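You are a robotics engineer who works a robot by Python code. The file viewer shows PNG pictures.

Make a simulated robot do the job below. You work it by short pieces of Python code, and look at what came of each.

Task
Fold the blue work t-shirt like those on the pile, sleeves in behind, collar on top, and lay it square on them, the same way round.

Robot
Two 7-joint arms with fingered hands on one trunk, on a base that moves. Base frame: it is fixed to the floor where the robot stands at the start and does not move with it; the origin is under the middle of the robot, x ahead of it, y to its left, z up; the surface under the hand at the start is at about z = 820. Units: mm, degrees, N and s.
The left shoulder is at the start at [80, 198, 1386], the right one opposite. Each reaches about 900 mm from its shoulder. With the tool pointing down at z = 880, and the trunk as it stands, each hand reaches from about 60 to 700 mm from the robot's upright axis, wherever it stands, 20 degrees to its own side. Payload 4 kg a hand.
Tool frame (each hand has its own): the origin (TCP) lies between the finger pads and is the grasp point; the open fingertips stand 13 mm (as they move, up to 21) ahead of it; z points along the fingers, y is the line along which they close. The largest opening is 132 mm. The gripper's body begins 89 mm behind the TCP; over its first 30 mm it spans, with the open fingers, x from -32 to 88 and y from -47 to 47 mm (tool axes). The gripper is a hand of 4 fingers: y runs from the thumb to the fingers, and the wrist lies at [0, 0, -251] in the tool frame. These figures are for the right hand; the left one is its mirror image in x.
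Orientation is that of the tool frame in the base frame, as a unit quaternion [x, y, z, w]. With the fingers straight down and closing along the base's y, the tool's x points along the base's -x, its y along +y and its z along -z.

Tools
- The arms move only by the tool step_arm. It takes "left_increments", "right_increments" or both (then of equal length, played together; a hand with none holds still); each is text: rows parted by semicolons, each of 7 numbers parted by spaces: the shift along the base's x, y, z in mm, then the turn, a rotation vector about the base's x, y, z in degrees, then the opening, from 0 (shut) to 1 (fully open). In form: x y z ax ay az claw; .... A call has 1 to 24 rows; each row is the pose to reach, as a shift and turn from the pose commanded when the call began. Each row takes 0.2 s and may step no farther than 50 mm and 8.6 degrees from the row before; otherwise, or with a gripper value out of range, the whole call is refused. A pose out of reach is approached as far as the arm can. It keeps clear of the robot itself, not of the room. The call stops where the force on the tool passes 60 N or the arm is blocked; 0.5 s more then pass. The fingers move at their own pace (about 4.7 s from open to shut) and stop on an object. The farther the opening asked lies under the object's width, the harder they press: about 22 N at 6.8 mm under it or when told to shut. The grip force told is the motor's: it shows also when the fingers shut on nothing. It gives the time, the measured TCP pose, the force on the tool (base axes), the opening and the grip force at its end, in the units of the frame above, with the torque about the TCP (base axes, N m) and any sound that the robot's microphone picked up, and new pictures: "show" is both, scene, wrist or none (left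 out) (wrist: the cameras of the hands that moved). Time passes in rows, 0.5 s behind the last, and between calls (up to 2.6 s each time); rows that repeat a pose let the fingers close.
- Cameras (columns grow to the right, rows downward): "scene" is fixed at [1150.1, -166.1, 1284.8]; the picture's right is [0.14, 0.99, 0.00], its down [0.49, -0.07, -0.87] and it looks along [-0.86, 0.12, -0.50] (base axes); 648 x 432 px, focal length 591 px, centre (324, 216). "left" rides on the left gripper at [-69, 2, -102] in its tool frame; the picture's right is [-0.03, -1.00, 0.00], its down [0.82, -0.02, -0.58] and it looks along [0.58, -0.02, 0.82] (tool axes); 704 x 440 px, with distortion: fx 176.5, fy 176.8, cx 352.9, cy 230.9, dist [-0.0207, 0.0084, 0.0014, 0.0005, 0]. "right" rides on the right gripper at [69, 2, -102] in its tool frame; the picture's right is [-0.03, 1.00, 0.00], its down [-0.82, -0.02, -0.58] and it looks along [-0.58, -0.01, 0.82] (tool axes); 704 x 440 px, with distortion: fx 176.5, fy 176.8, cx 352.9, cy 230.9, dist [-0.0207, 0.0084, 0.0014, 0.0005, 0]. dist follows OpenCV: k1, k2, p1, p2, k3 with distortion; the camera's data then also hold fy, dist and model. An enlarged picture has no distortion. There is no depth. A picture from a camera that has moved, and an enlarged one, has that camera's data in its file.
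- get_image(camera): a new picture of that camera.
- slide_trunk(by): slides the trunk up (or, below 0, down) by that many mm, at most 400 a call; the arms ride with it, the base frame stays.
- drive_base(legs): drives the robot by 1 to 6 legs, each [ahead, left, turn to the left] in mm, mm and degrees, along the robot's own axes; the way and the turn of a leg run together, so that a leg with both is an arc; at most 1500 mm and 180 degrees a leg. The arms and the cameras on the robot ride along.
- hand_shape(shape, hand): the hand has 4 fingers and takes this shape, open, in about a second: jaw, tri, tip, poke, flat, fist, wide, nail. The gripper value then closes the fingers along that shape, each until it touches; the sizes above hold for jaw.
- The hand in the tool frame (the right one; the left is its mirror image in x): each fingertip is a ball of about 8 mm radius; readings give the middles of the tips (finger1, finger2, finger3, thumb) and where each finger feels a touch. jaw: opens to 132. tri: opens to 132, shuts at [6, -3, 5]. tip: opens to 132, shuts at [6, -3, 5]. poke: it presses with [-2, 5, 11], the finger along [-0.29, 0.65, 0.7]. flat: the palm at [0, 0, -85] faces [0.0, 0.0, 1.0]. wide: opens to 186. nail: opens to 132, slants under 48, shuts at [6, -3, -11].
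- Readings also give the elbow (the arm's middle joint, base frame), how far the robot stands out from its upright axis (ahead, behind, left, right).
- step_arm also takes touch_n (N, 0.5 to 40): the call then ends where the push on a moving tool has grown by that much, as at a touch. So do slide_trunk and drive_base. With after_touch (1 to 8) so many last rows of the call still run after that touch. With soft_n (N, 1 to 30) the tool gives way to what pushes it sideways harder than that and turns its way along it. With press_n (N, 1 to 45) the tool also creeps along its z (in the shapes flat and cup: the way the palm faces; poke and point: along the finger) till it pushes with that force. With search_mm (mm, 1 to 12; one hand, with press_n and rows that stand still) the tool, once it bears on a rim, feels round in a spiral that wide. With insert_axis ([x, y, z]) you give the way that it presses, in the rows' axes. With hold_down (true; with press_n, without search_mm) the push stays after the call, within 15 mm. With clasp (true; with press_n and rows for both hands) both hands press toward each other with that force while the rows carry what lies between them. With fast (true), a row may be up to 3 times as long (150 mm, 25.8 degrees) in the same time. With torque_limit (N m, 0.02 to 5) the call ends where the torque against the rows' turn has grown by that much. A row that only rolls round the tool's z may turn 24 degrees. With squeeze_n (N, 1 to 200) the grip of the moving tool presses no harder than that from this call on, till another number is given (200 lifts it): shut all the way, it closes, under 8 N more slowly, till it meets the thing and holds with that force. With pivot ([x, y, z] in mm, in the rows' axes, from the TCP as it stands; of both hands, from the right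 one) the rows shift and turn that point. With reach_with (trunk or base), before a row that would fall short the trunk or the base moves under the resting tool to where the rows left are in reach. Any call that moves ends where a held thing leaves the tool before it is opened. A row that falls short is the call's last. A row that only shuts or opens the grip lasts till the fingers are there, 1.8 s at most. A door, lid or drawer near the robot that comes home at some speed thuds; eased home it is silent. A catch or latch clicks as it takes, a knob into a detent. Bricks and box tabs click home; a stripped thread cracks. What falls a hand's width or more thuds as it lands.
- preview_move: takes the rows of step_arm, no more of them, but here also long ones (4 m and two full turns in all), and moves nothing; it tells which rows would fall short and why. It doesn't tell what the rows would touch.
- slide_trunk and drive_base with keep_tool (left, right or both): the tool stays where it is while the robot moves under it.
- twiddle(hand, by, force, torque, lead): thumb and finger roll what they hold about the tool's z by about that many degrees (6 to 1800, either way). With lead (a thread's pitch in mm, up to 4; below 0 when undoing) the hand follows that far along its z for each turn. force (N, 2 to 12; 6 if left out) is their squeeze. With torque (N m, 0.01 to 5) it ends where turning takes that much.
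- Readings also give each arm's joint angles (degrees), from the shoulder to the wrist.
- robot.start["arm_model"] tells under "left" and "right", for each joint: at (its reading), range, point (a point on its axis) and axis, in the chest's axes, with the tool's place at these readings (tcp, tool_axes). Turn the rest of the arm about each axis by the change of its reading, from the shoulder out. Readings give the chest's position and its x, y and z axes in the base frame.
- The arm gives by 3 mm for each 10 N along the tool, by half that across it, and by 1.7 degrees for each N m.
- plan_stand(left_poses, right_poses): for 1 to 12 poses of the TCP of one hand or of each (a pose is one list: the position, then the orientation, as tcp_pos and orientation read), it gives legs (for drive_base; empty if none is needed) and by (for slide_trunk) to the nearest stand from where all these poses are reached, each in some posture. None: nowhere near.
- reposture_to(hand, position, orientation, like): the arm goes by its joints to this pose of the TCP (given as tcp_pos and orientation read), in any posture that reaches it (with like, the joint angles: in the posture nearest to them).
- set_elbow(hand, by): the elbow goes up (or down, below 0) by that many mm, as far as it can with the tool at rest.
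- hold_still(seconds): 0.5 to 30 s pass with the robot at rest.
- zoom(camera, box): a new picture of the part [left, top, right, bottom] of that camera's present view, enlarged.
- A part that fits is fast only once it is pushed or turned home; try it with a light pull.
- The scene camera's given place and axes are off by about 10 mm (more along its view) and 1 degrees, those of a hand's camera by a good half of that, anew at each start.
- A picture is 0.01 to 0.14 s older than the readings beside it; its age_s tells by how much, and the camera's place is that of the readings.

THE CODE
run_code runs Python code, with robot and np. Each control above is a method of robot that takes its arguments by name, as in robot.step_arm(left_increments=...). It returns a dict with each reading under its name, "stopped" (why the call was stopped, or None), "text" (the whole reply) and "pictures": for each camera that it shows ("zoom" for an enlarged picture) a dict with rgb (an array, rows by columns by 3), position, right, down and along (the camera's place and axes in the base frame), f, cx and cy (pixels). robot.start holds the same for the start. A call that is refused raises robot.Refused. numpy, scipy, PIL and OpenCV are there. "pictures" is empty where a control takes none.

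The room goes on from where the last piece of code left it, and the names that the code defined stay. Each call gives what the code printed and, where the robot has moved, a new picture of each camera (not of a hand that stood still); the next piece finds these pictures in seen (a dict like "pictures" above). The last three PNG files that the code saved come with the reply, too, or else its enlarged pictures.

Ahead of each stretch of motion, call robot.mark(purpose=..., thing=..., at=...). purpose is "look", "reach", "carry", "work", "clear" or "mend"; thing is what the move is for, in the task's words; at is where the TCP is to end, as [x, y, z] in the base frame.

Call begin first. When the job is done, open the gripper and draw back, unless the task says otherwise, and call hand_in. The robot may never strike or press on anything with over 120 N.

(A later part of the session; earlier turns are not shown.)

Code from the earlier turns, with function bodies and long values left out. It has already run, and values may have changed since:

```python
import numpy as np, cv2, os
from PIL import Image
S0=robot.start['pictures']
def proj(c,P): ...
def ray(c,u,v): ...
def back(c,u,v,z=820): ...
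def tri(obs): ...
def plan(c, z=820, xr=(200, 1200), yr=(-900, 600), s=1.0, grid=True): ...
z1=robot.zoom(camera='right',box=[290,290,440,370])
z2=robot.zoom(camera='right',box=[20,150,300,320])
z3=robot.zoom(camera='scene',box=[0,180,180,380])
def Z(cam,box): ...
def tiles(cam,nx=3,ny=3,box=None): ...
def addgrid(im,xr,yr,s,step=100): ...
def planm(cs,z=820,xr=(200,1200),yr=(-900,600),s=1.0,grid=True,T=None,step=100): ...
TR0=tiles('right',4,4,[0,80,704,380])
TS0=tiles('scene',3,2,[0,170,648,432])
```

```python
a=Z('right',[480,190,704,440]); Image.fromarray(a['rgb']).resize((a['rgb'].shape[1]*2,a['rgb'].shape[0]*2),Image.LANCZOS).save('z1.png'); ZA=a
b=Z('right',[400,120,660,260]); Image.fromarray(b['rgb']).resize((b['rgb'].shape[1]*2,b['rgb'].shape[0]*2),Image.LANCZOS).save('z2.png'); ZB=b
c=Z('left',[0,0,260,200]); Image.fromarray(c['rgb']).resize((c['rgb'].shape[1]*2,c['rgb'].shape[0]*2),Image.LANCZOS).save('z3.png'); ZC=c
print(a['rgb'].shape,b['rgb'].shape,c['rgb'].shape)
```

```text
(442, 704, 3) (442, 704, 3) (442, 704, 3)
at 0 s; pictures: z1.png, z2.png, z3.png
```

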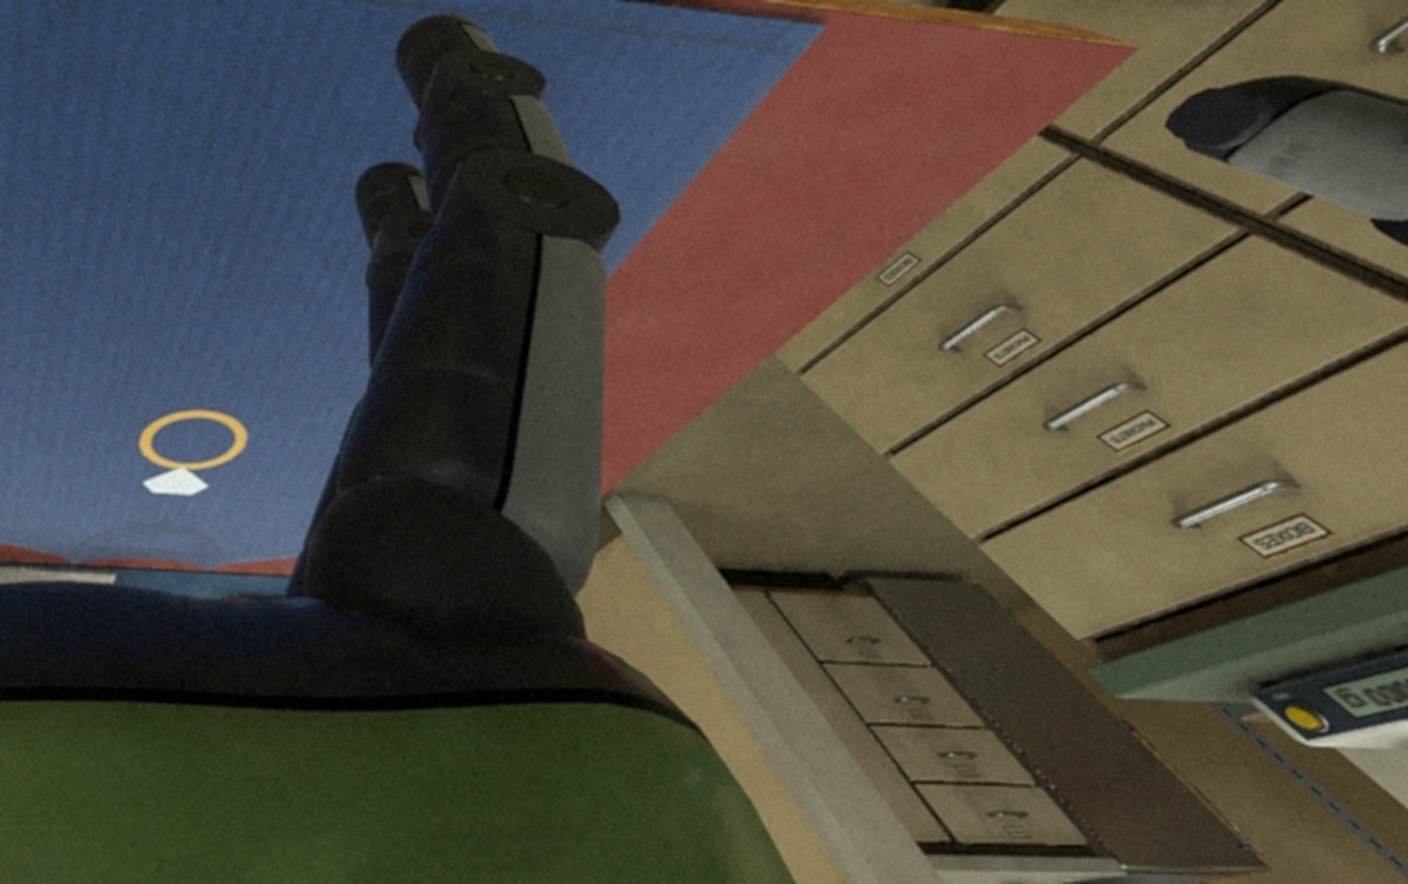

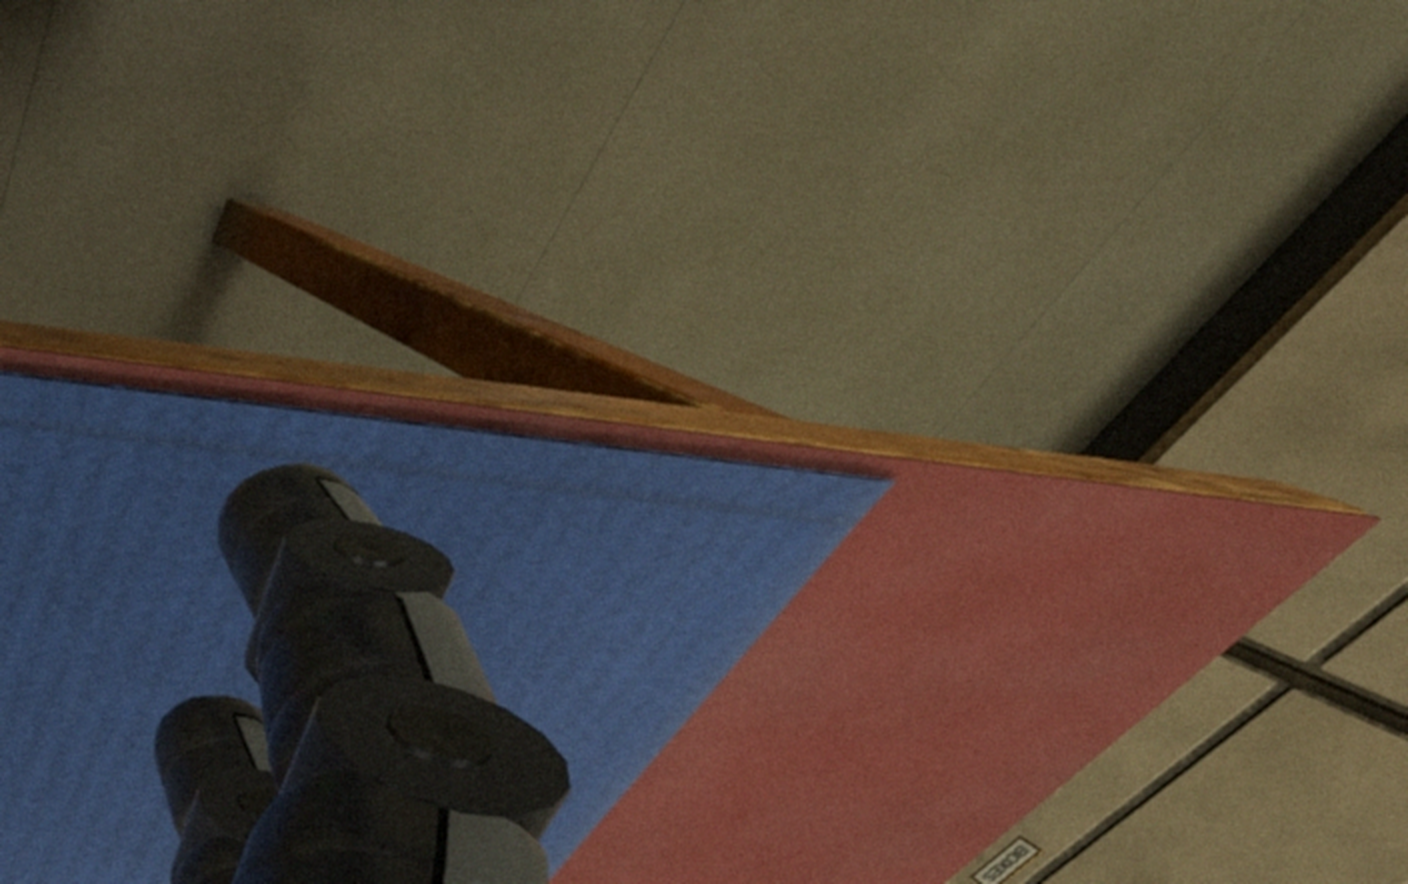

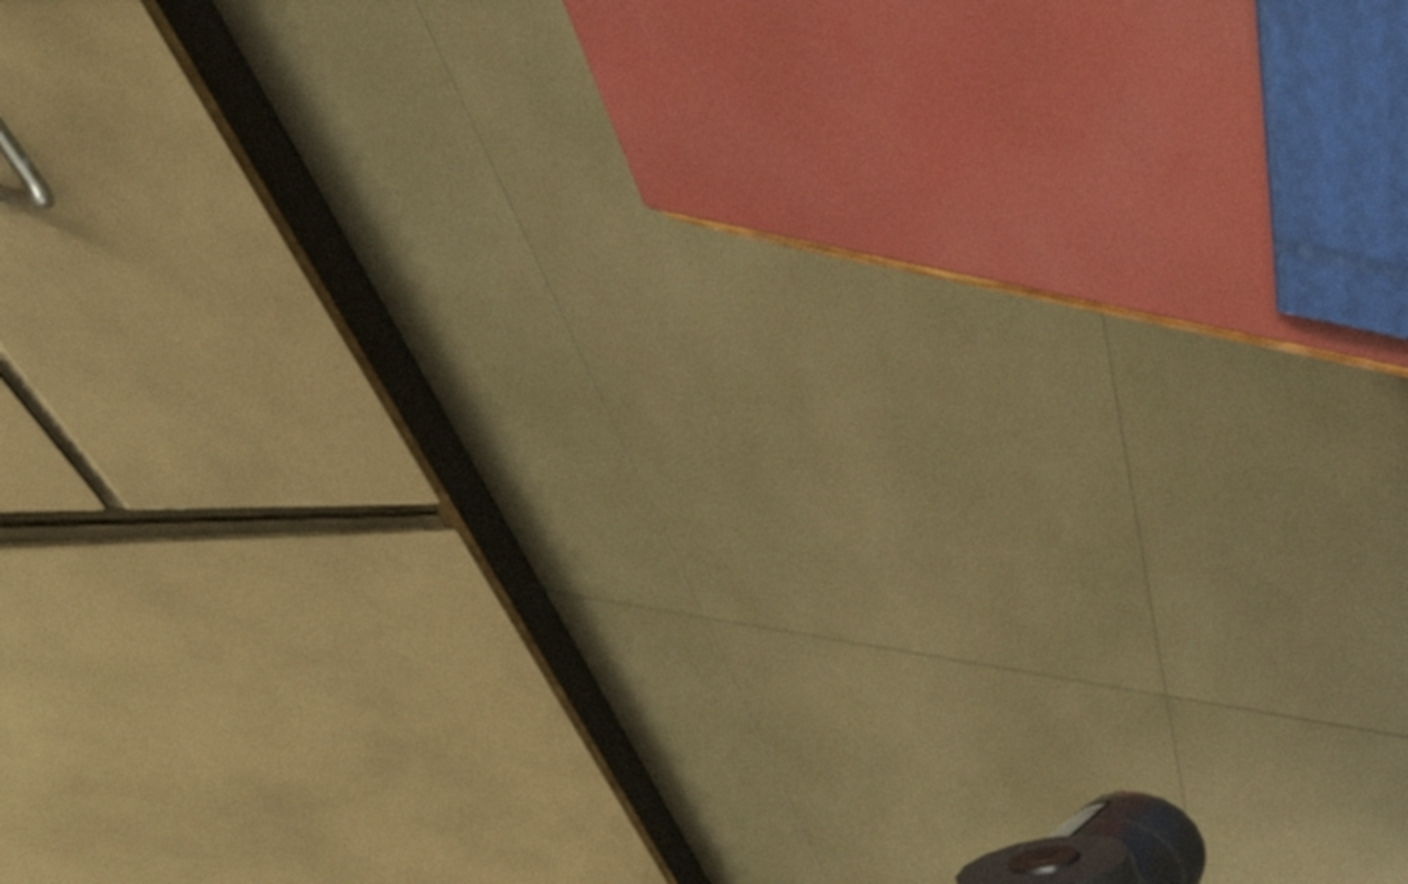

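```python
from scipy.spatial.transform import Rotation as Rot
def crops(items,name,half=12,cols=4,size=340):
    # items: (cam,u,v) ; shows 6x zooms around each with pixel ticks in the zoom's own coordinates
    out=[];ims=[]
    for cam,u,v in items:
        W,H=(648,432) if cam=='scene' else (704,440)
        bw,bh=W/6,H/6
        l=np.clip(u-bw/2,0,W-bw); t=np.clip(v-bh/2,0,H-bh)
        z=Z(cam,[l,t,l+bw,t+bh]); out.append(z)
        full=robot.get_image(camera=cam)['pictures'][cam]
        P=np.array(full['position'])+ray(full,u,v)*500
        q=proj(z,P)[:2]; h=60
        x0=int(round(q[0]-h)); y0=int(round(q[1]-h))
        M=np.array([[1,0,-x0],[0,1,-y0]],float)
        cr=cv2.warpAffine(z['rgb'],M,(2*h,2*h)); cr=cv2.resize(cr,(360,360),interpolation=cv2.INTER_CUBIC)
        cr=np.clip(255*(cr/255.)**0.75,0,255).astype(np.uint8)
        z['x0']=x0; z['y0']=y0
        cv2.putText(cr,str(len(ims)),(4,16),0,.6,(255,255,0),2)
        cv2.drawMarker(cr,(180,180),(0,255,0),0,10,1)
        ims.append(cr)
    while len(ims)%cols: ims.append(np.zeros_like(ims[0]))
    Image.fromarray(np.vstack([np.hstack(ims[i:i+cols]) for i in range(0,len(ims),cols)])).save(name)
    return out
def cpt(zs,i,X,Y,cols=4):
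    z=zs[i]; x=X-360*(i%cols); y=Y-360*(i//cols)
    return (z, z['x0']+(x+.5)/3-.5, z['y0']+(y+.5)/3-.5)
items=[('scene',616,211),('right',653,203),('left',126,44),('scene',499,210),
       ('right',559,197),('left',275,72),('scene',178,208),('right',293,164),
       ('left',593,138),('scene',81,428),('right',303,305),('scene',39,411)]
C1=crops(items,'c1.png')
items=[('right',285,301),('scene',344,405),('right',382,305),('scene',143,197),
       ('right',265,197),('scene',73,320),('right',286,297),('scene',2,250),
       ('scene',177,93),('scene',286,89),('scene',369,58),('scene',469,54)]
C2=crops(items,'c2.png')
items=[('right',247,206),('right',261,247),('right',451,204),('right',438,244),
       ('left',243,192),('left',258,241),('left',484,200),('left',463,247)]
C3=crops(items,'c3.png')
```

```text
at 0 s; pictures: c1.png, c2.png, c3.png
```

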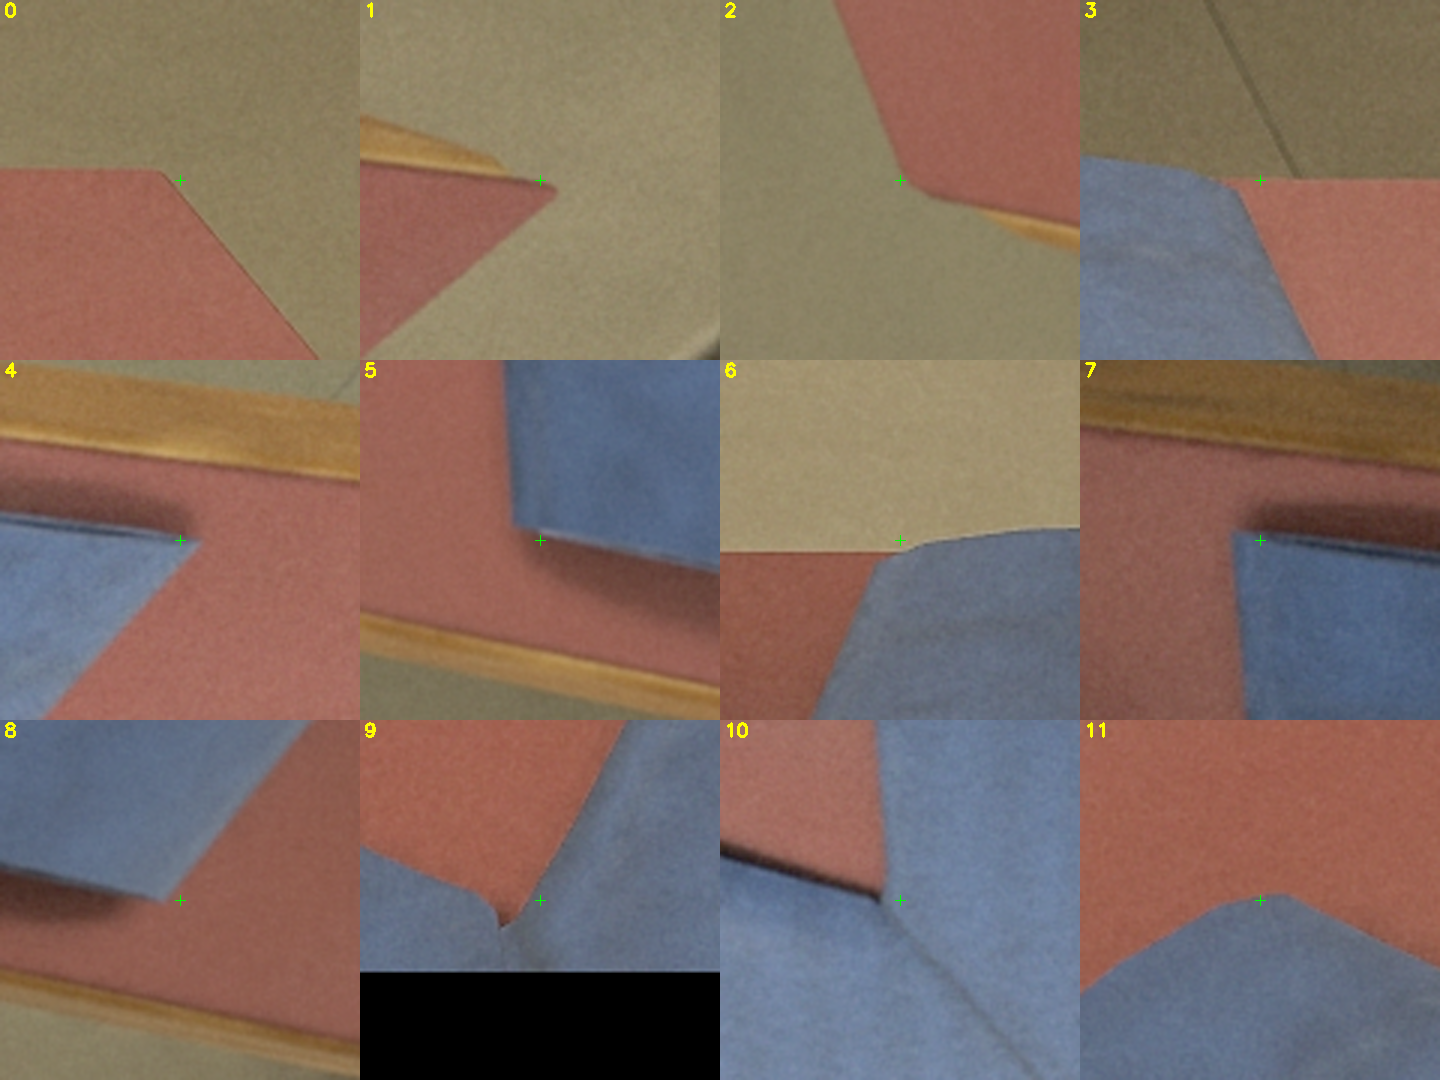

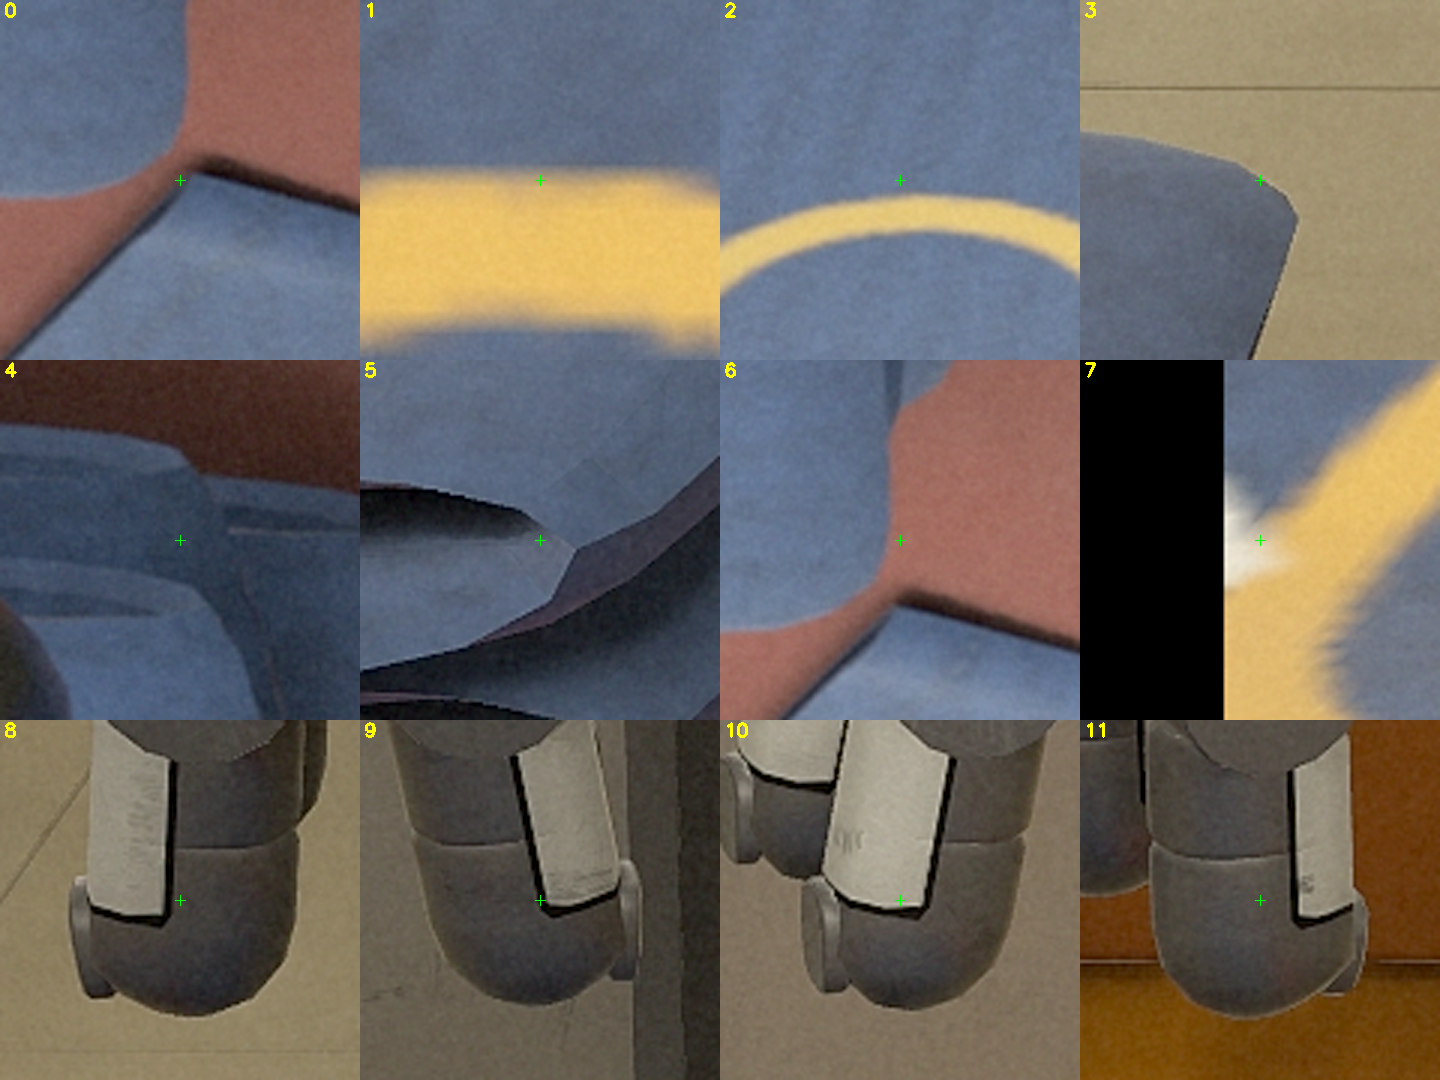

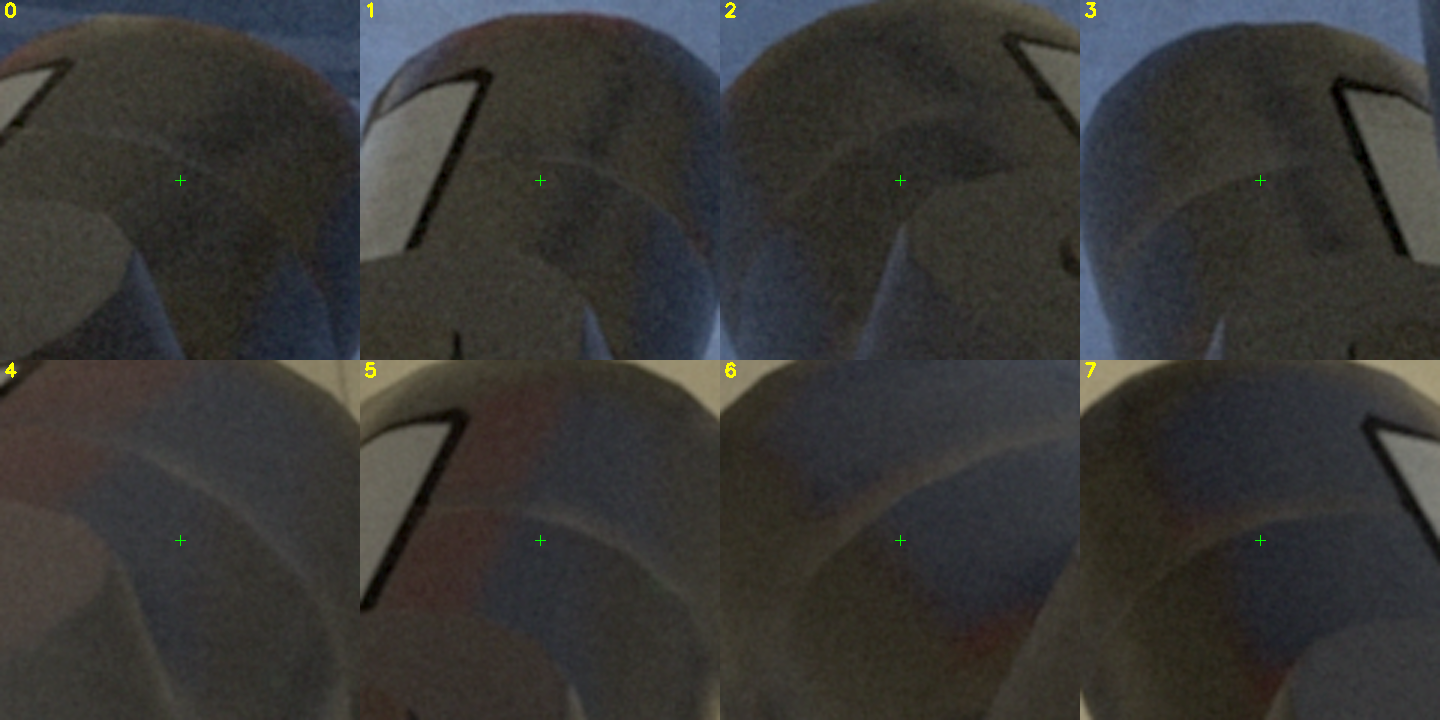

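```python
from scipy.optimize import least_squares
CAL={'scene':np.zeros(6),'left':np.zeros(6),'right':np.zeros(6)}
def fix(c,cam,cal=None):
    p=(cal or CAL)[cam]
    R=np.stack([c['right'],c['down'],c['along']],1)
    U,_,Vt=np.linalg.svd(R); R=U@Vt
    R2=R@Rot.from_rotvec(np.radians(p[3:])).as_matrix()
    d=dict(c); d['position']=np.array(c['position'])+R@p[:3]; d['right'],d['down'],d['along']=R2.T
    return d
def tips(r,h):
    R=Rot.from_quat(r[h+'_orientation']); return np.array(r[h+'_tcp_pos'])+R.apply(np.array(r[h+'_fingertips']))
TRt=tips(robot.start,'right'); TLt=tips(robot.start,'left'); print(TRt,TLt)
OBS={
 'tcorner':[('scene',cpt(C1,0,163,169)),('right',cpt(C1,1,562,185)),('left',cpt(C1,2,908,192))],
 'hemL':[('scene',cpt(C1,3,1236,188)),('right',cpt(C1,4,203,541)),('left',cpt(C1,5,513,525))],
 'hemR':[('scene',cpt(C1,6,877,563)),('right',cpt(C1,7,1233,531)),('left',cpt(C1,8,162,903))],
 'pitR':[('scene',cpt(C1,9,502,922)),('right',cpt(C1,10,881,904))],
 'slvR':[('scene',cpt(C1,11,1265,893)),('right',cpt(C2,0,196,170))],
 'ringB':[('scene',cpt(C2,1,545,168)),('right',cpt(C2,2,915,195))],
 'pileNL':[('scene',cpt(C2,3,1290,200)),('right',cpt(C2,4,205,605))],
}
ZOFF={'tcorner':0,'hemL':3,'hemR':3,'pitR':4,'slvR':4,'ringB':5}
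# known points (finger tips)
def pick(T,which):
    T=T[np.argsort(-T[:,0])][:2]; return T[np.argsort(T[:,1])][which]
KN=[('scene',cpt(C2,8,194,915),pick(TRt,0),1.5),('scene',cpt(C2,9,533,905),pick(TRt,1),1.5),
    ('scene',cpt(C2,10,908,912),pick(TLt,0),1.5),('scene',cpt(C2,11,1252,915),pick(TLt,1),1.5)]
def res(x,names):
    cal={k:x[6*i:6*i+6] for i,k in enumerate(['scene','left','right'])}; zt=x[18]
    r=list(x[0:3]/8)+list(x[3:6]/0.8)+list(x[6:9]/4)+list(x[9:12]/.45)+list(x[12:15]/4)+list(x[15:18]/.45)+[(zt-820)/6]
    for i,n in enumerate(names):
        P=x[19+3*i:22+3*i]
        if n in ZOFF: r.append((P[2]-zt-ZOFF[n])/1.0)
        for cam,(z,u,v) in OBS[n]:
            c=fix(z,cam,cal); d=ray(c,u,v); w=P-c['position']; e=w-d*(w@d)
            s=(1.0 if n in ZOFF else 4)*(1+np.linalg.norm(w)/1500)
            r+=list(e/s)
    for cam,(z,u,v),P,s in KN:
        c=fix(z,cam,cal); d=ray(c,u,v); w=P-c['position']; r+=list((w-d*(w@d))/s)
    return np.array(r)
def adjust():
    names=list(OBS)
    x0=np.concatenate([CAL['scene'],CAL['left'],CAL['right'],[820]]+[tri([(fix(o[0],cam),o[1],o[2]) for cam,o in OBS[n]])[0] for n in names])
    sol=least_squares(res,x0,args=(names,),loss='soft_l1')
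    x=sol.x
    for i,k in enumerate(['scene','left','right']): CAL[k]=x[6*i:6*i+6]
    cov=np.linalg.inv(sol.jac.T@sol.jac); sd=np.sqrt(np.diag(cov))
    print('cost',sol.cost,'zt',x[18],sd[18]); print({k:np.round(v,2) for k,v in CAL.items()})
    PT={n:x[19+3*i:22+3*i] for i,n in enumerate(names)}
    for i,n in enumerate(names): print(n,np.round(PT[n],1),np.round(sd[19+3*i:22+3*i],1))
    return PT,x[18]
PT,ZT=adjust()
for h,T in (('right',TRt),('left',TLt)):
    print(h,np.round(proj(S0[h],T)[:,:2],1).tolist(),np.round(proj(fix(S0[h],h),T)[:,:2],1).tolist())
```

```text
[[ 324.48593508 -110.52315326 1014.58139091]
 [ 359.1831909  -110.86027784 1013.71145653]
 [ 359.39109105 -258.76179683 1013.31464711]
 [ 322.69385724 -258.2158767  1013.78899027]] [[ 323.3  163.1 1041.8]
 [ 287.2  162.4 1042. ]
 [ 287.3   14.4 1042.2]
 [ 322.3   15.1 1042.6]]
cost 8.522241639011765 zt 823.7514132110513 2.707529447321912
{'scene': array([-6.990e+00,  1.508e+01, -1.500e+00, -8.000e-02,  4.600e-01,
       -1.000e-02]), 'left': array([-2.18, -4.94,  3.56,  0.1 , -0.59, -0.3 ]), 'right': array([ 2.72,  1.26, -6.54, -0.48,  0.4 , -0.38])}
tcorner [433.3 388.8 823.6] [4.6 4.4 2.8]
hemL [414.3 205.4 826.7] [4.2 3.  2.7]
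hemR [ 345.  -282.7  827. ] [4.3 2.2 2.7]
pitR [ 755.2 -342.8  827.5] [4.2 3.2 2.8]
slvR [ 728.3 -384.5  828. ] [4.3 3.3 2.8]
ringB [761.8 -97.1 828.7] [3.8 3.6 2.9]
pileNL [ 389.  -319.1  873. ] [6.3 4.9 6.3]
right [[463.7, 200.9], [448.1, 240.9], [261.6, 245.2], [244.7, 204.0]] [[452.8, 199.9], [439.0, 238.0], [260.8, 241.0], [244.9, 201.3]]
left [[241.9, 196.9], [258.2, 239.9], [446.5, 243.7], [462.8, 203.9]] [[244.5, 203.4], [260.7, 246.4], [454.0, 251.4], [472.2, 211.5]]
at 0 s; pictures: none, as the robot has not moved
```

```python
def sphere_outline(c,P,r=8,n=60):
    o=np.array(c['position']); d=P-o; L=np.linalg.norm(d); d=d/L
    a=np.cross(d,[0.3,0.2,1]); a/=np.linalg.norm(a); b=np.cross(d,a)
    t=np.linspace(0,2*np.pi,n); rr=r*np.sqrt(1-r*r/L/L)
    return proj(c,P-d*r*r/L+rr*(np.outer(np.cos(t),a)+np.outer(np.sin(t),b)))[:,:2]
ZF={}
ims=[]
for h,T in (('right',TRt),('left',TLt)):
    row=[]
    for bx in ([190,175,310,265],[400,175,520,265]):
        z=Z(h,bx); ZF[h,bx[0]]=z
        im=np.clip(255*(z['rgb']/255.)**0.6,0,255).astype(np.uint8).copy()
        for P in T:
            cv2.polylines(im,[np.round(sphere_outline(fix(z,h),P)).astype(np.int32)],True,(0,255,0),1)
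        row.append(im)
    ims.append(np.hstack(row))
Image.fromarray(np.vstack(ims)).save('c1.png')
```

```text
at 0 s; pictures: c1.png
```

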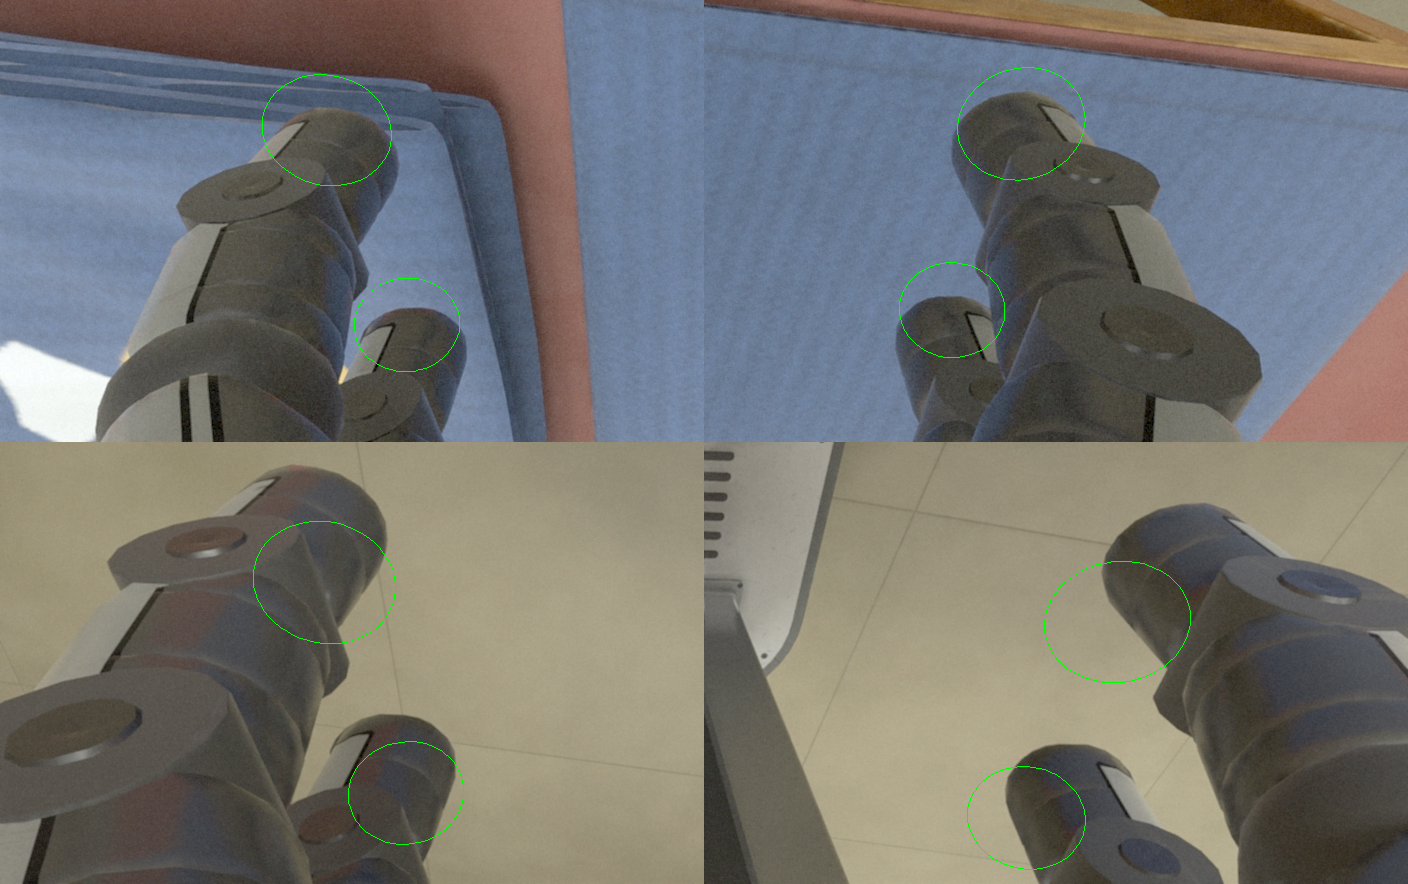

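```python
def nearest(z,h,T,u,v):
    q=proj(fix(z,h),T)[:,:2]; return T[np.argmin(np.linalg.norm(q-[u,v],axis=1))]
for h,bx,u,v in [('right',190,334,163),('right',190,413,355),('right',400,1015-704,148),('right',400,948-704,344),
                 ('left',190,315,526-442),('left',190,396,766-442),('left',400,1178-704,564-442),('left',400,1067-704,796-442)]:
    z=ZF[h,bx]; T=TRt if h=='right' else TLt
    KN.append((h,(z,u,v),nearest(z,h,T,u,v),0.7))
PT,ZT=adjust()
d=PT['hemL']-PT['hemR']; ang=np.degrees(np.arctan2(d[1],d[0]))-90; print('hem angle',ang,np.linalg.norm(d))
d=PT['pitR']-PT['hemR']; print('side angle',np.degrees(np.arctan2(d[1],d[0])),np.linalg.norm(d))
O=(PT['hemL']+PT['hemR'])/2; O[2]=0
TH=np.radians(ang); U=np.array([np.cos(TH),np.sin(TH),0]); V=np.array([-np.sin(TH),np.cos(TH),0])
def W(p):
    p=np.asarray(p,float); return O+p[...,0:1]*U+p[...,1:2]*V+p[...,2:3]*np.array([0,0,1.])
def UV(P):
    P=np.asarray(P,float); return np.stack([(P-O)@U,(P-O)@V,P[...,2]],-1)
for n in PT: print(n,np.round(UV(PT[n])))
FR=[fix(c,'right') for c in [S0['right']]+TR0]; FS=[fix(c,'scene') for c in [S0['scene']]+TS0]
Image.fromarray(planm(FR,z=ZT+4,s=1.1,xr=(-50,760),yr=(-800,470),T=W)).save('p1.png')
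Image.fromarray(planm(FR,z=880,s=2,xr=(0,400),yr=(-700,-200),T=W,step=50)).save('p2.png')
Image.fromarray(planm(FS,z=880,s=2,xr=(0,400),yr=(-700,-200),T=W,step=50)).save('p3.png')
```

```text
cost 17.576816475581648 zt 820.2916340899113 1.7515024600666953
{'scene': array([-4.89, 15.03, -0.44, -0.08,  0.33, -0.05]), 'left': array([-5.25,  1.55, 10.92,  0.82, -0.4 , -0.31]), 'right': array([ 2.33, -3.39, -7.81, -0.35,  0.48, -0.45])}
tcorner [427.6 392.1 820.2] [2.5 2.6 1.9]
hemL [408.8 207.9 823.3] [2.  1.6 1.8]
hemR [ 340.1 -283.   823.7] [1.6 1.5 1.8]
pitR [ 751.9 -342.7  823.9] [3.3 2.2 2. ]
slvR [ 725.  -384.7  824.4] [3.2 2.2 1.9]
ringB [758.1 -95.8 825.2] [3.2 3.1 2. ]
pileNL [ 384.4 -319.5  870.3] [5.1 4.6 6. ]
hem angle -7.966625937544265 495.67764326512304
side angle -8.243074313056727 416.13360162913375
tcorner [ -7. 433. 820.]
hemL [  0. 248. 823.]
hemR [  -0. -248.  824.]
pitR [ 416. -250.  824.]
slvR [ 395. -295.  824.]
ringB [388.  -4. 825.]
pileNL [  49. -278.  870.]
at 0 s; pictures: p1.png, p2.png, p3.png
```

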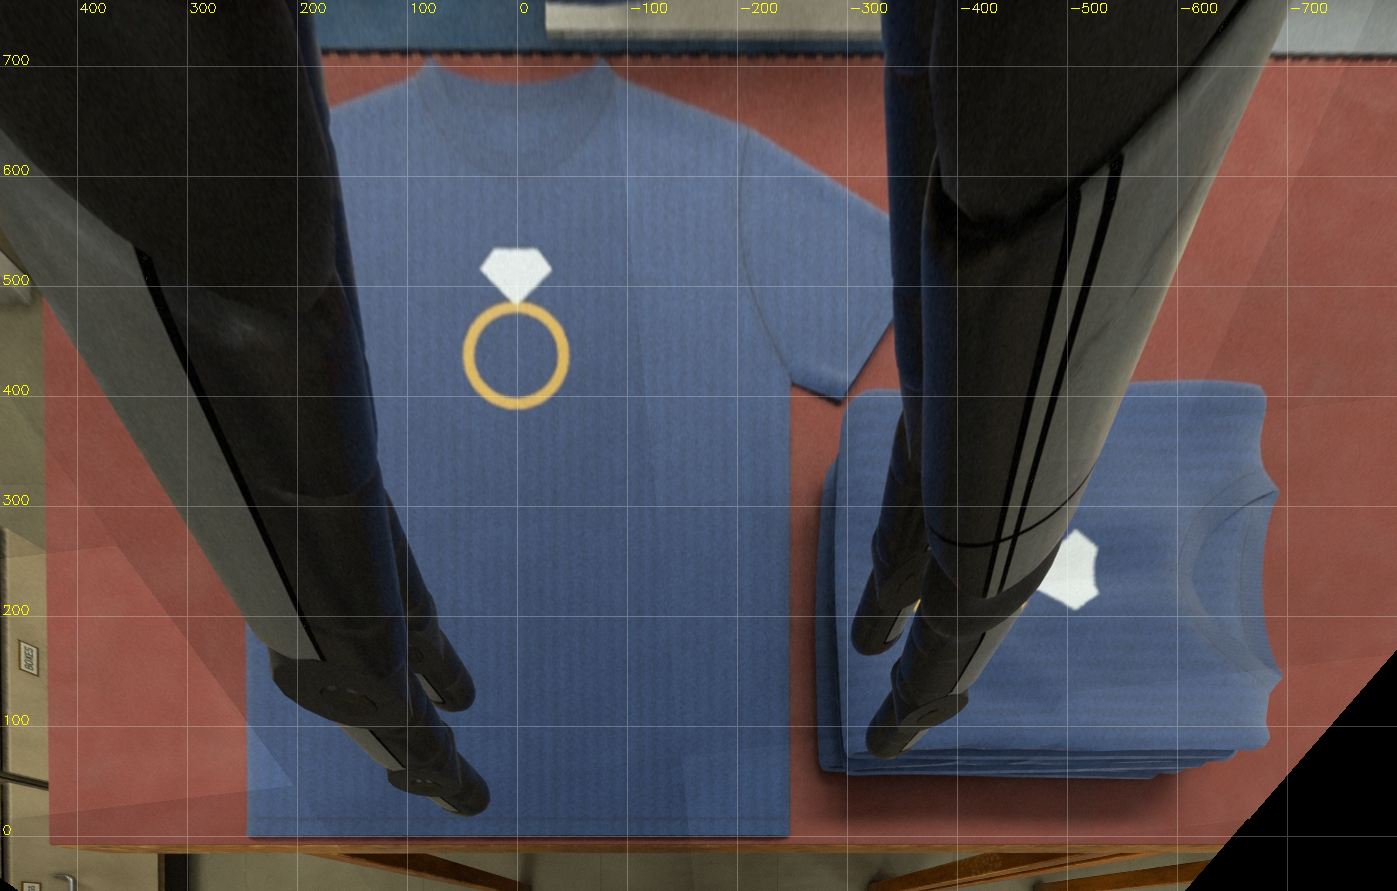

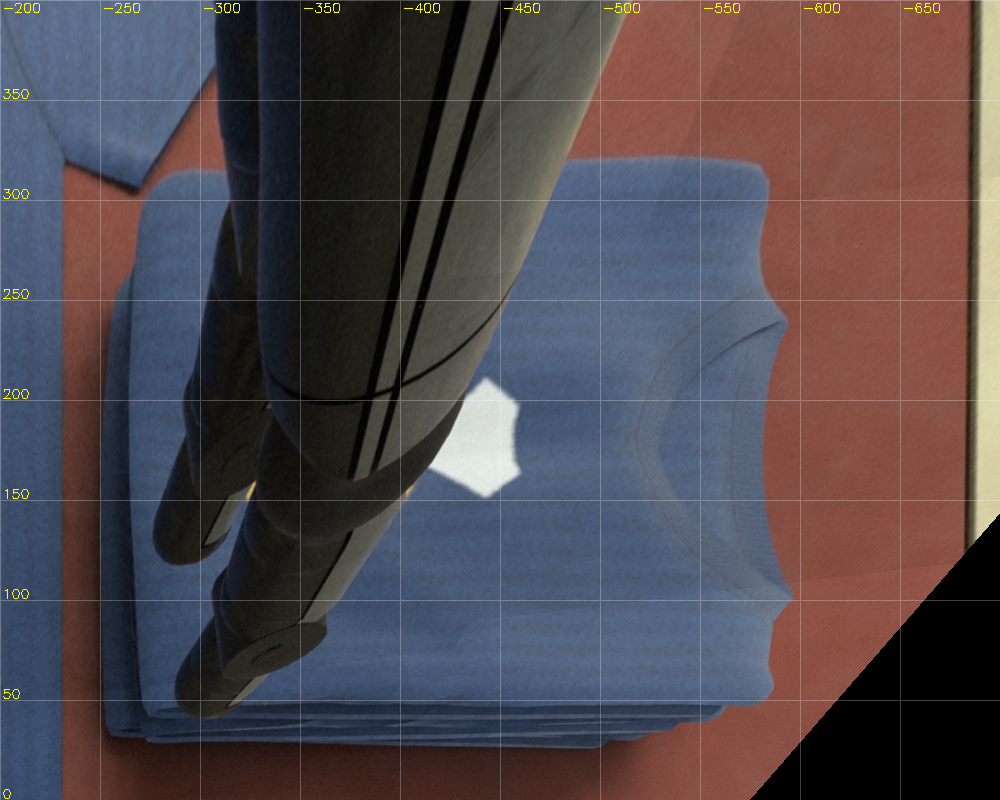

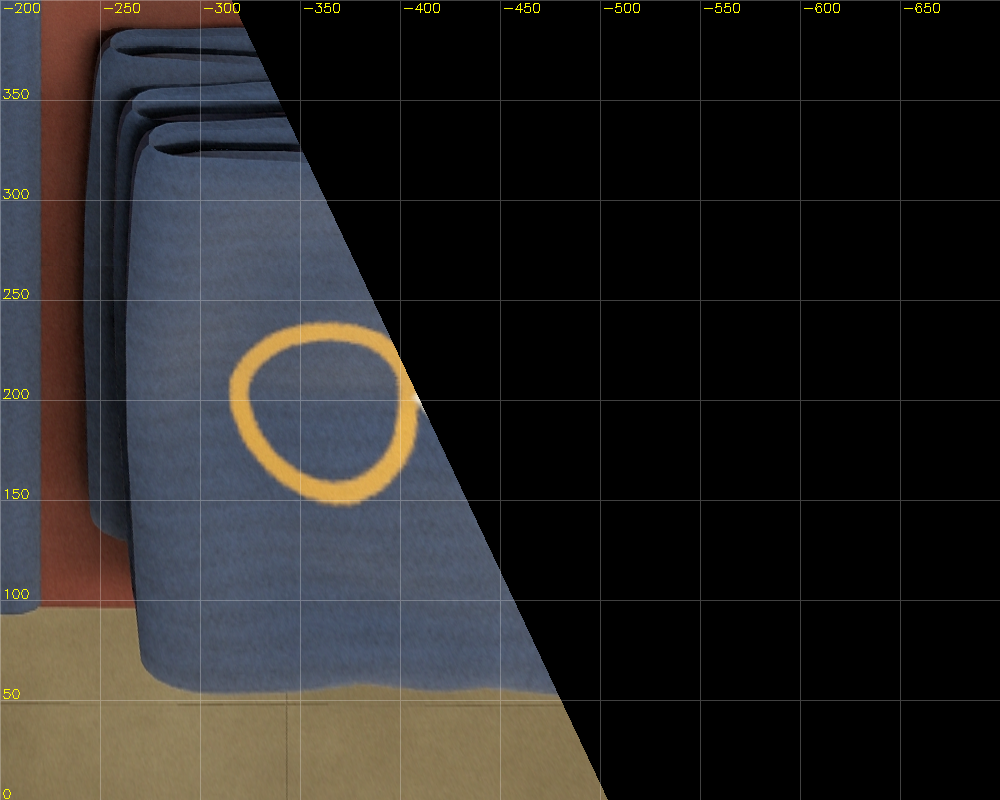

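```python
AM=robot.start['arm_model']
def fk(h,q):
    m=AM[h]; R=np.eye(3); t=np.zeros(3); pts=[];axs=[]
    for i in range(7):
        a=np.array(m['axis'][i]); a=a/np.linalg.norm(a); p=np.array(m['point'][i])
        pts.append(R@p+t); axs.append(R@a)
        Ri=Rot.from_rotvec(a*np.radians(q[i]-m['at'][i])).as_matrix()
        t=t+R@(p-Ri@p); R=R@Ri
    return R@np.array(m['tcp'])+t, R@np.array(m['tool_axes']).T, np.array(pts), np.array(axs)
def ik(h,P,R,q0=None):
    m=AM[h]; lo,hi=np.array(m['range']).T
    q0=np.clip(m['at'] if q0 is None else q0,lo+.5,hi-.5)
    def f(q):
        p,Rq,_,_=fk(h,q); return np.concatenate([p-P,300*Rot.from_matrix(Rq@R.T).as_rotvec(),0.002*(q-q0)])
    def J(q):
        p,Rq,pts,axs=fk(h,q); k=np.pi/180
        return np.vstack([np.cross(axs,p-pts).T*k,300*axs.T*k,0.002*np.eye(7)])
    s=least_squares(f,q0,J,bounds=(lo,hi),max_nfev=80)
    return s.x,np.linalg.norm(f(s.x)[:6])
def Rtool(yaw,tilt=0):
    # yaw 0: tool x = -Y, tool y = -X (jaws close fore and aft, cameras outside); tilt>0: fingers point ahead
    R0=np.array([[0,-1,0],[-1,0,0],[0,0,-1.]]).T
    return Rot.from_euler('z',yaw,degrees=True).as_matrix()@Rot.from_euler('y',-tilt,degrees=True).as_matrix()@R0
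# reach table for the side folds (robot's axes), hands 305 to each side
for chest in (1386,1300):
  for z in (835,1090):
    for tilt in (-20,0,20,35):
        ok=[]
        q=None
        for x in range(200,900,25):
            q,e=ik('right',np.array([x,-305,z-chest]),Rtool(0,tilt),q)
            if e<1: ok.append(x)
        print(chest,z,tilt,(min(ok),max(ok)) if ok else None)
```

```text
1386 835 -20 (200, 525)
1386 835 0 (200, 625)
1386 835 20 (300, 675)
1386 835 35 (200, 250)
1386 1090 -20 (575, 625)
1386 1090 0 (500, 700)
1386 1090 20 (250, 800)
1386 1090 35 (225, 825)
1300 835 -20 (200, 575)
1300 835 0 (200, 675)
1300 835 20 (200, 750)
1300 835 35 (500, 675)
1300 1090 -20 (625, 625)
1300 1090 0 (550, 700)
1300 1090 20 (500, 800)
1300 1090 35 (300, 850)
at 0 s; pictures: none, as the robot has not moved
```

```python
THD=np.degrees(TH)
def feas(h,P,R,q=None,tries=4):
    best=ik(h,P,R,q)
    if best[1]<1: return best
    rng=np.random.default_rng(0); lo,hi=np.array(AM[h]['range']).T
    for i in range(tries):
        r=ik(h,P,R,np.array(AM[h]['at'])+rng.normal(0,40,7))
        if r[1]<best[1]: best=r
        if best[1]<1: break
    return best
seq=[('pre',480,980,0),('pinchL',480,838,0),('mid',560,960,10),('top',650,1085,20),('down',480,960,25),('endL',310,850,25),('up',330,930,10),
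     ('pinchR',560,838,0),('mid',440,950,5),('top',310,1065,20),('mid',420,950,0),('endR',530,848,-15)]
for h,sg in (('right',-1),('left',1)):
    q=np.array(AM[h]['at']); q[6]+=-90 if h=='right' else 90
    for n,x,z,t in seq:
        q,e=ik(h,np.array([x,sg*303,z-1386]),Rtool(0,t),q); print(h,n,round(e,1),np.round(q))
print(UV(np.array([0,0,0.])))
print(robot.plan_stand(right_poses=[list(W([30,140,838]))+list(Rot.from_matrix(Rtool(THD-90)).as_quat())],left_poses=[list(W([638,140,838]))+list(Rot.from_matrix(Rtool(THD-90)).as_quat())])['text'])
```

```text
right pre 0.0 [ 15. -15.  70.  55. 124. 143. -71.]
right pinchL 0.0 [ 15.  -9.  48.  53. 143. 113. -52.]
right mid 0.0 [ 14.  -3.  57.  54. 141. 121. -55.]
right top 0.0 [ 12.  14.  57.  47. 141. 123. -54.]
right down 0.0 [ 20. -30.  53.  89. 153. 109. -53.]
right endL 13.3 [ 37. -24. -12. 135. 164.  96. -65.]
right up 0.0 [ 27. -20.  11. 129. 128. 144. -82.]
right pinchR 0.0 [ 12.  29.  -4.  69. 142. 116. -51.]
right mid 0.0 [ 17. -12.  37.  94. 119. 151. -79.]
right top 0.0 [ 36. -49.  58. 125. 122. 160. -99.]
right mid 0.0 [ 17. -16.  46.  87. 111. 158. -86.]
right endR 0.0 [ 12.  30.  12.  46. 131. 128. -58.]
left pre 0.0 [ 15. -15.  71.  55. 124. 143. -71.]
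left pinchL 0.0 [ 15.  -9.  49.  53. 143. 113. -52.]
left mid 0.0 [ 14.  -3.  57.  53. 141. 121. -55.]
left top 0.0 [ 12.  14.  58.  47. 141. 123. -54.]
left down 0.0 [ 20. -30.  54.  89. 153. 109. -53.]
left endL 13.3 [ 37. -24. -12. 135. 164.  96. -65.]
left up 0.0 [ 27. -20.  11. 129. 128. 144. -82.]
left pinchR 0.0 [ 12.  29.  -4.  69. 141. 116. -51.]
left mid 0.0 [ 17. -12.  37.  94. 119. 151. -79.]
left top 0.0 [ 36. -49.  57. 125. 122. 160. -99.]
left mid 0.0 [ 17. -16.  46.  87. 111. 159. -86.]
left endR 0.0 [ 12.  30.  11.  46. 131. 128. -58.]
[-375.9977618   -14.68294855    0.        ]
legs: [[375.0, 0.0, 0.0]]
by: -200.0
at 0 s; pictures: scene
```

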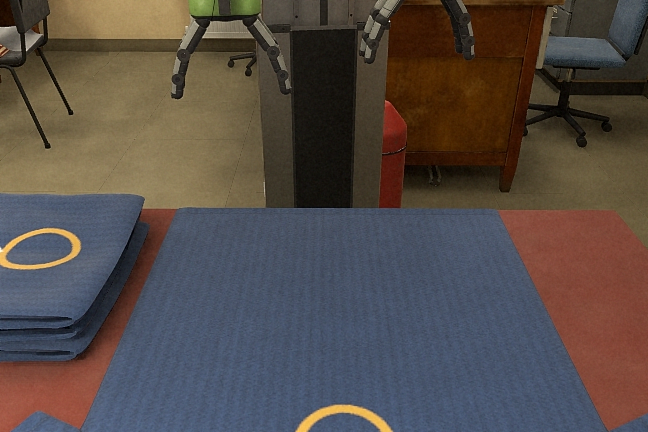

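```python
def brief(r):
    ks=['stopped','time_s','robot x, y, heading','chest position']+[h+'_'+k for h in ('left','right') for k in ('tcp_pos','contact_force','width','grasp_force','joint angles')]
    for k in ks:
        if k in r: print(k,r[k])
    for h in ('left','right'):
        if h+'_tcp_pos' in r: print(h,'uv',np.round(UV(np.array(r[h+'_tcp_pos'])),1))
    x,y,hd=r['robot x, y, heading']; print('robot uv',np.round(UV(np.array([x,y,0.]))[:2],1),round(hd-THD,1))
robot.mark(purpose='reach',thing='blue work t-shirt',at=[float(a) for a in W([-175,377,1019])])
r=robot.drive_base(legs=[[31,449,-8],[0,398,-60]]); brief(r); print(r['text'])
```

```text
stopped None
time_s 5.4
robot x, y, heading [289.0, 739.0, -68.2]
chest position [296.2, 741.1, 1386.3]
left_tcp_pos [490.1, 490.7, 1047.1]
left_contact_force [-0.3, 1.1, 0.5]
left_width 131.8
left_grasp_force 0.0
left_joint angles [-25.9, -65.1, 95.2, 87.7, 106.7, 162.9, -137.3]
right_tcp_pos [249.7, 356.2, 1019.7]
right_contact_force [0.4, 2.2, -0.6]
right_width 131.8
right_grasp_force 0.2
right_joint angles [-2.7, -60.1, 89.8, 85.2, 115.1, 153.8, 27.9]
left uv [  41.4  539.2 1047.1]
right uv [-178.1  372.7 1019.7]
robot uv [-192.2  757.2] -60.2
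time_s: 5.4
left_tcp_pos: [490.1, 490.7, 1047.1]
left_orientation: [0.561, 0.828, 0.0, -0.001]
left_contact_force: [-0.3, 1.1, 0.5]
left_ft_torque: [-0.21, -0.16, 0.05]
left_width: 131.8
left_grasp_force: 0.0
left_shape: jaw
left_fingertips: [[-18.2, 74.4, 5.5], [17.9, 73.7, 5.3], [17.8, -74.3, 5.1], [-17.2, -73.6, 4.7]]
left_joint angles: [-25.9, -65.1, 95.2, 87.7, 106.7, 162.9, -137.3]
left_elbow: [509.0, 776.0, 1189.0]
right_tcp_pos: [249.7, 356.2, 1019.7]
right_orientation: [0.563, 0.827, 0.001, -0.001]
right_contact_force: [0.4, 2.2, -0.6]
right_ft_torque: [-0.62, 0.06, 0.09]
right_width: 131.8
right_grasp_force: 0.2
right_shape: jaw
right_fingertips: [[17.0, 73.8, 4.8], [-17.7, 73.6, 5.6], [-18.5, -74.3, 5.7], [18.2, -73.9, 5.3]]
right_joint angles: [-2.7, -60.1, 89.8, 85.2, 115.1, 153.8, 27.9]
right_elbow: [126.0, 621.0, 1175.0]
trunk travel left (down, up): [-796.0, 44.0]
robot x, y, heading: [289.0, 739.0, -68.2]
stands out: [400.0, 280.0, 340.0, 280.0]
chest position: [296.2, 741.1, 1386.3]
chest axes: [[0.3699, -0.9291, -0.0004], [0.9291, 0.3699, -0.0023], [0.0023, 0.0005, 1.0]]
at 5 s; pictures: scene, right, left
```

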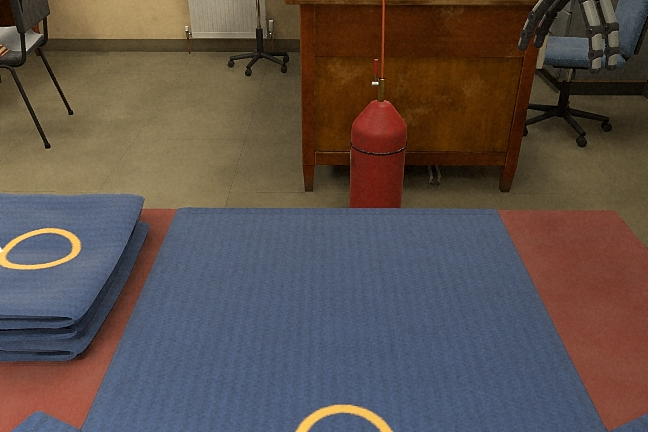

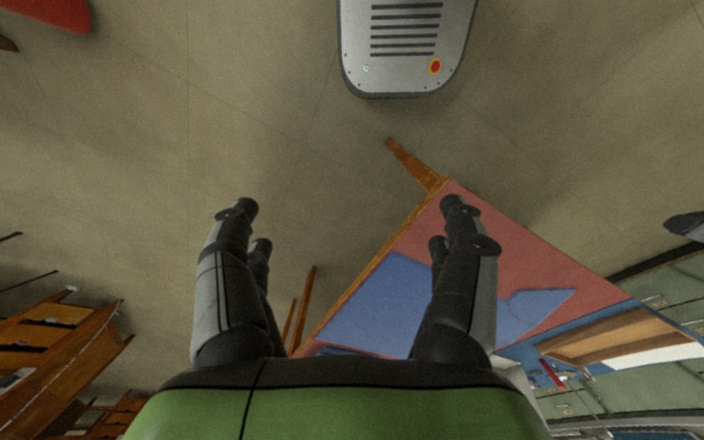

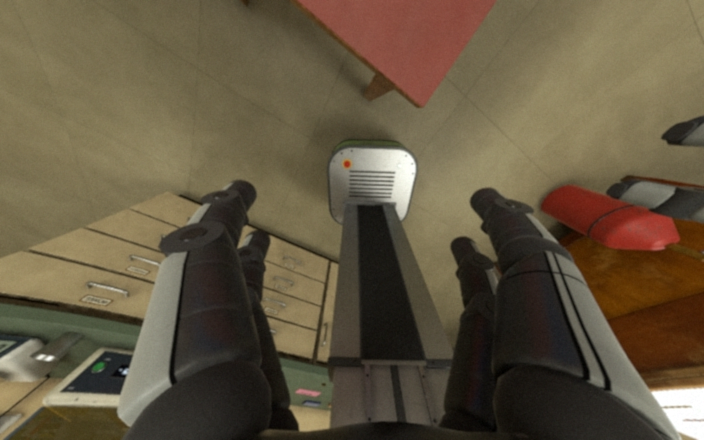

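```python
S1=dict(seen); R1=r
TR1=tiles('right',3,2,[280,150,680,380])
Image.fromarray(planm([fix(S1['left'],'left')],z=0,s=0.6,xr=(-700,1100),yr=(-100,1800),T=W)).save('p1.png')
Image.fromarray(planm([fix(c,'right') for c in [S1['right']]+TR1],z=ZT+4,s=1.1,xr=(-50,900),yr=(-700,500),T=W)).save('p2.png')
items=[('right',448,177),('left',421,106),('right',393,252),('right',576,289),('right',314,338),('left',369,97),('right',388,140),('right',634,299)]
C4=crops(items,'c1.png')
```

```text
at 5 s; pictures: p1.png, p2.png, c1.png
```

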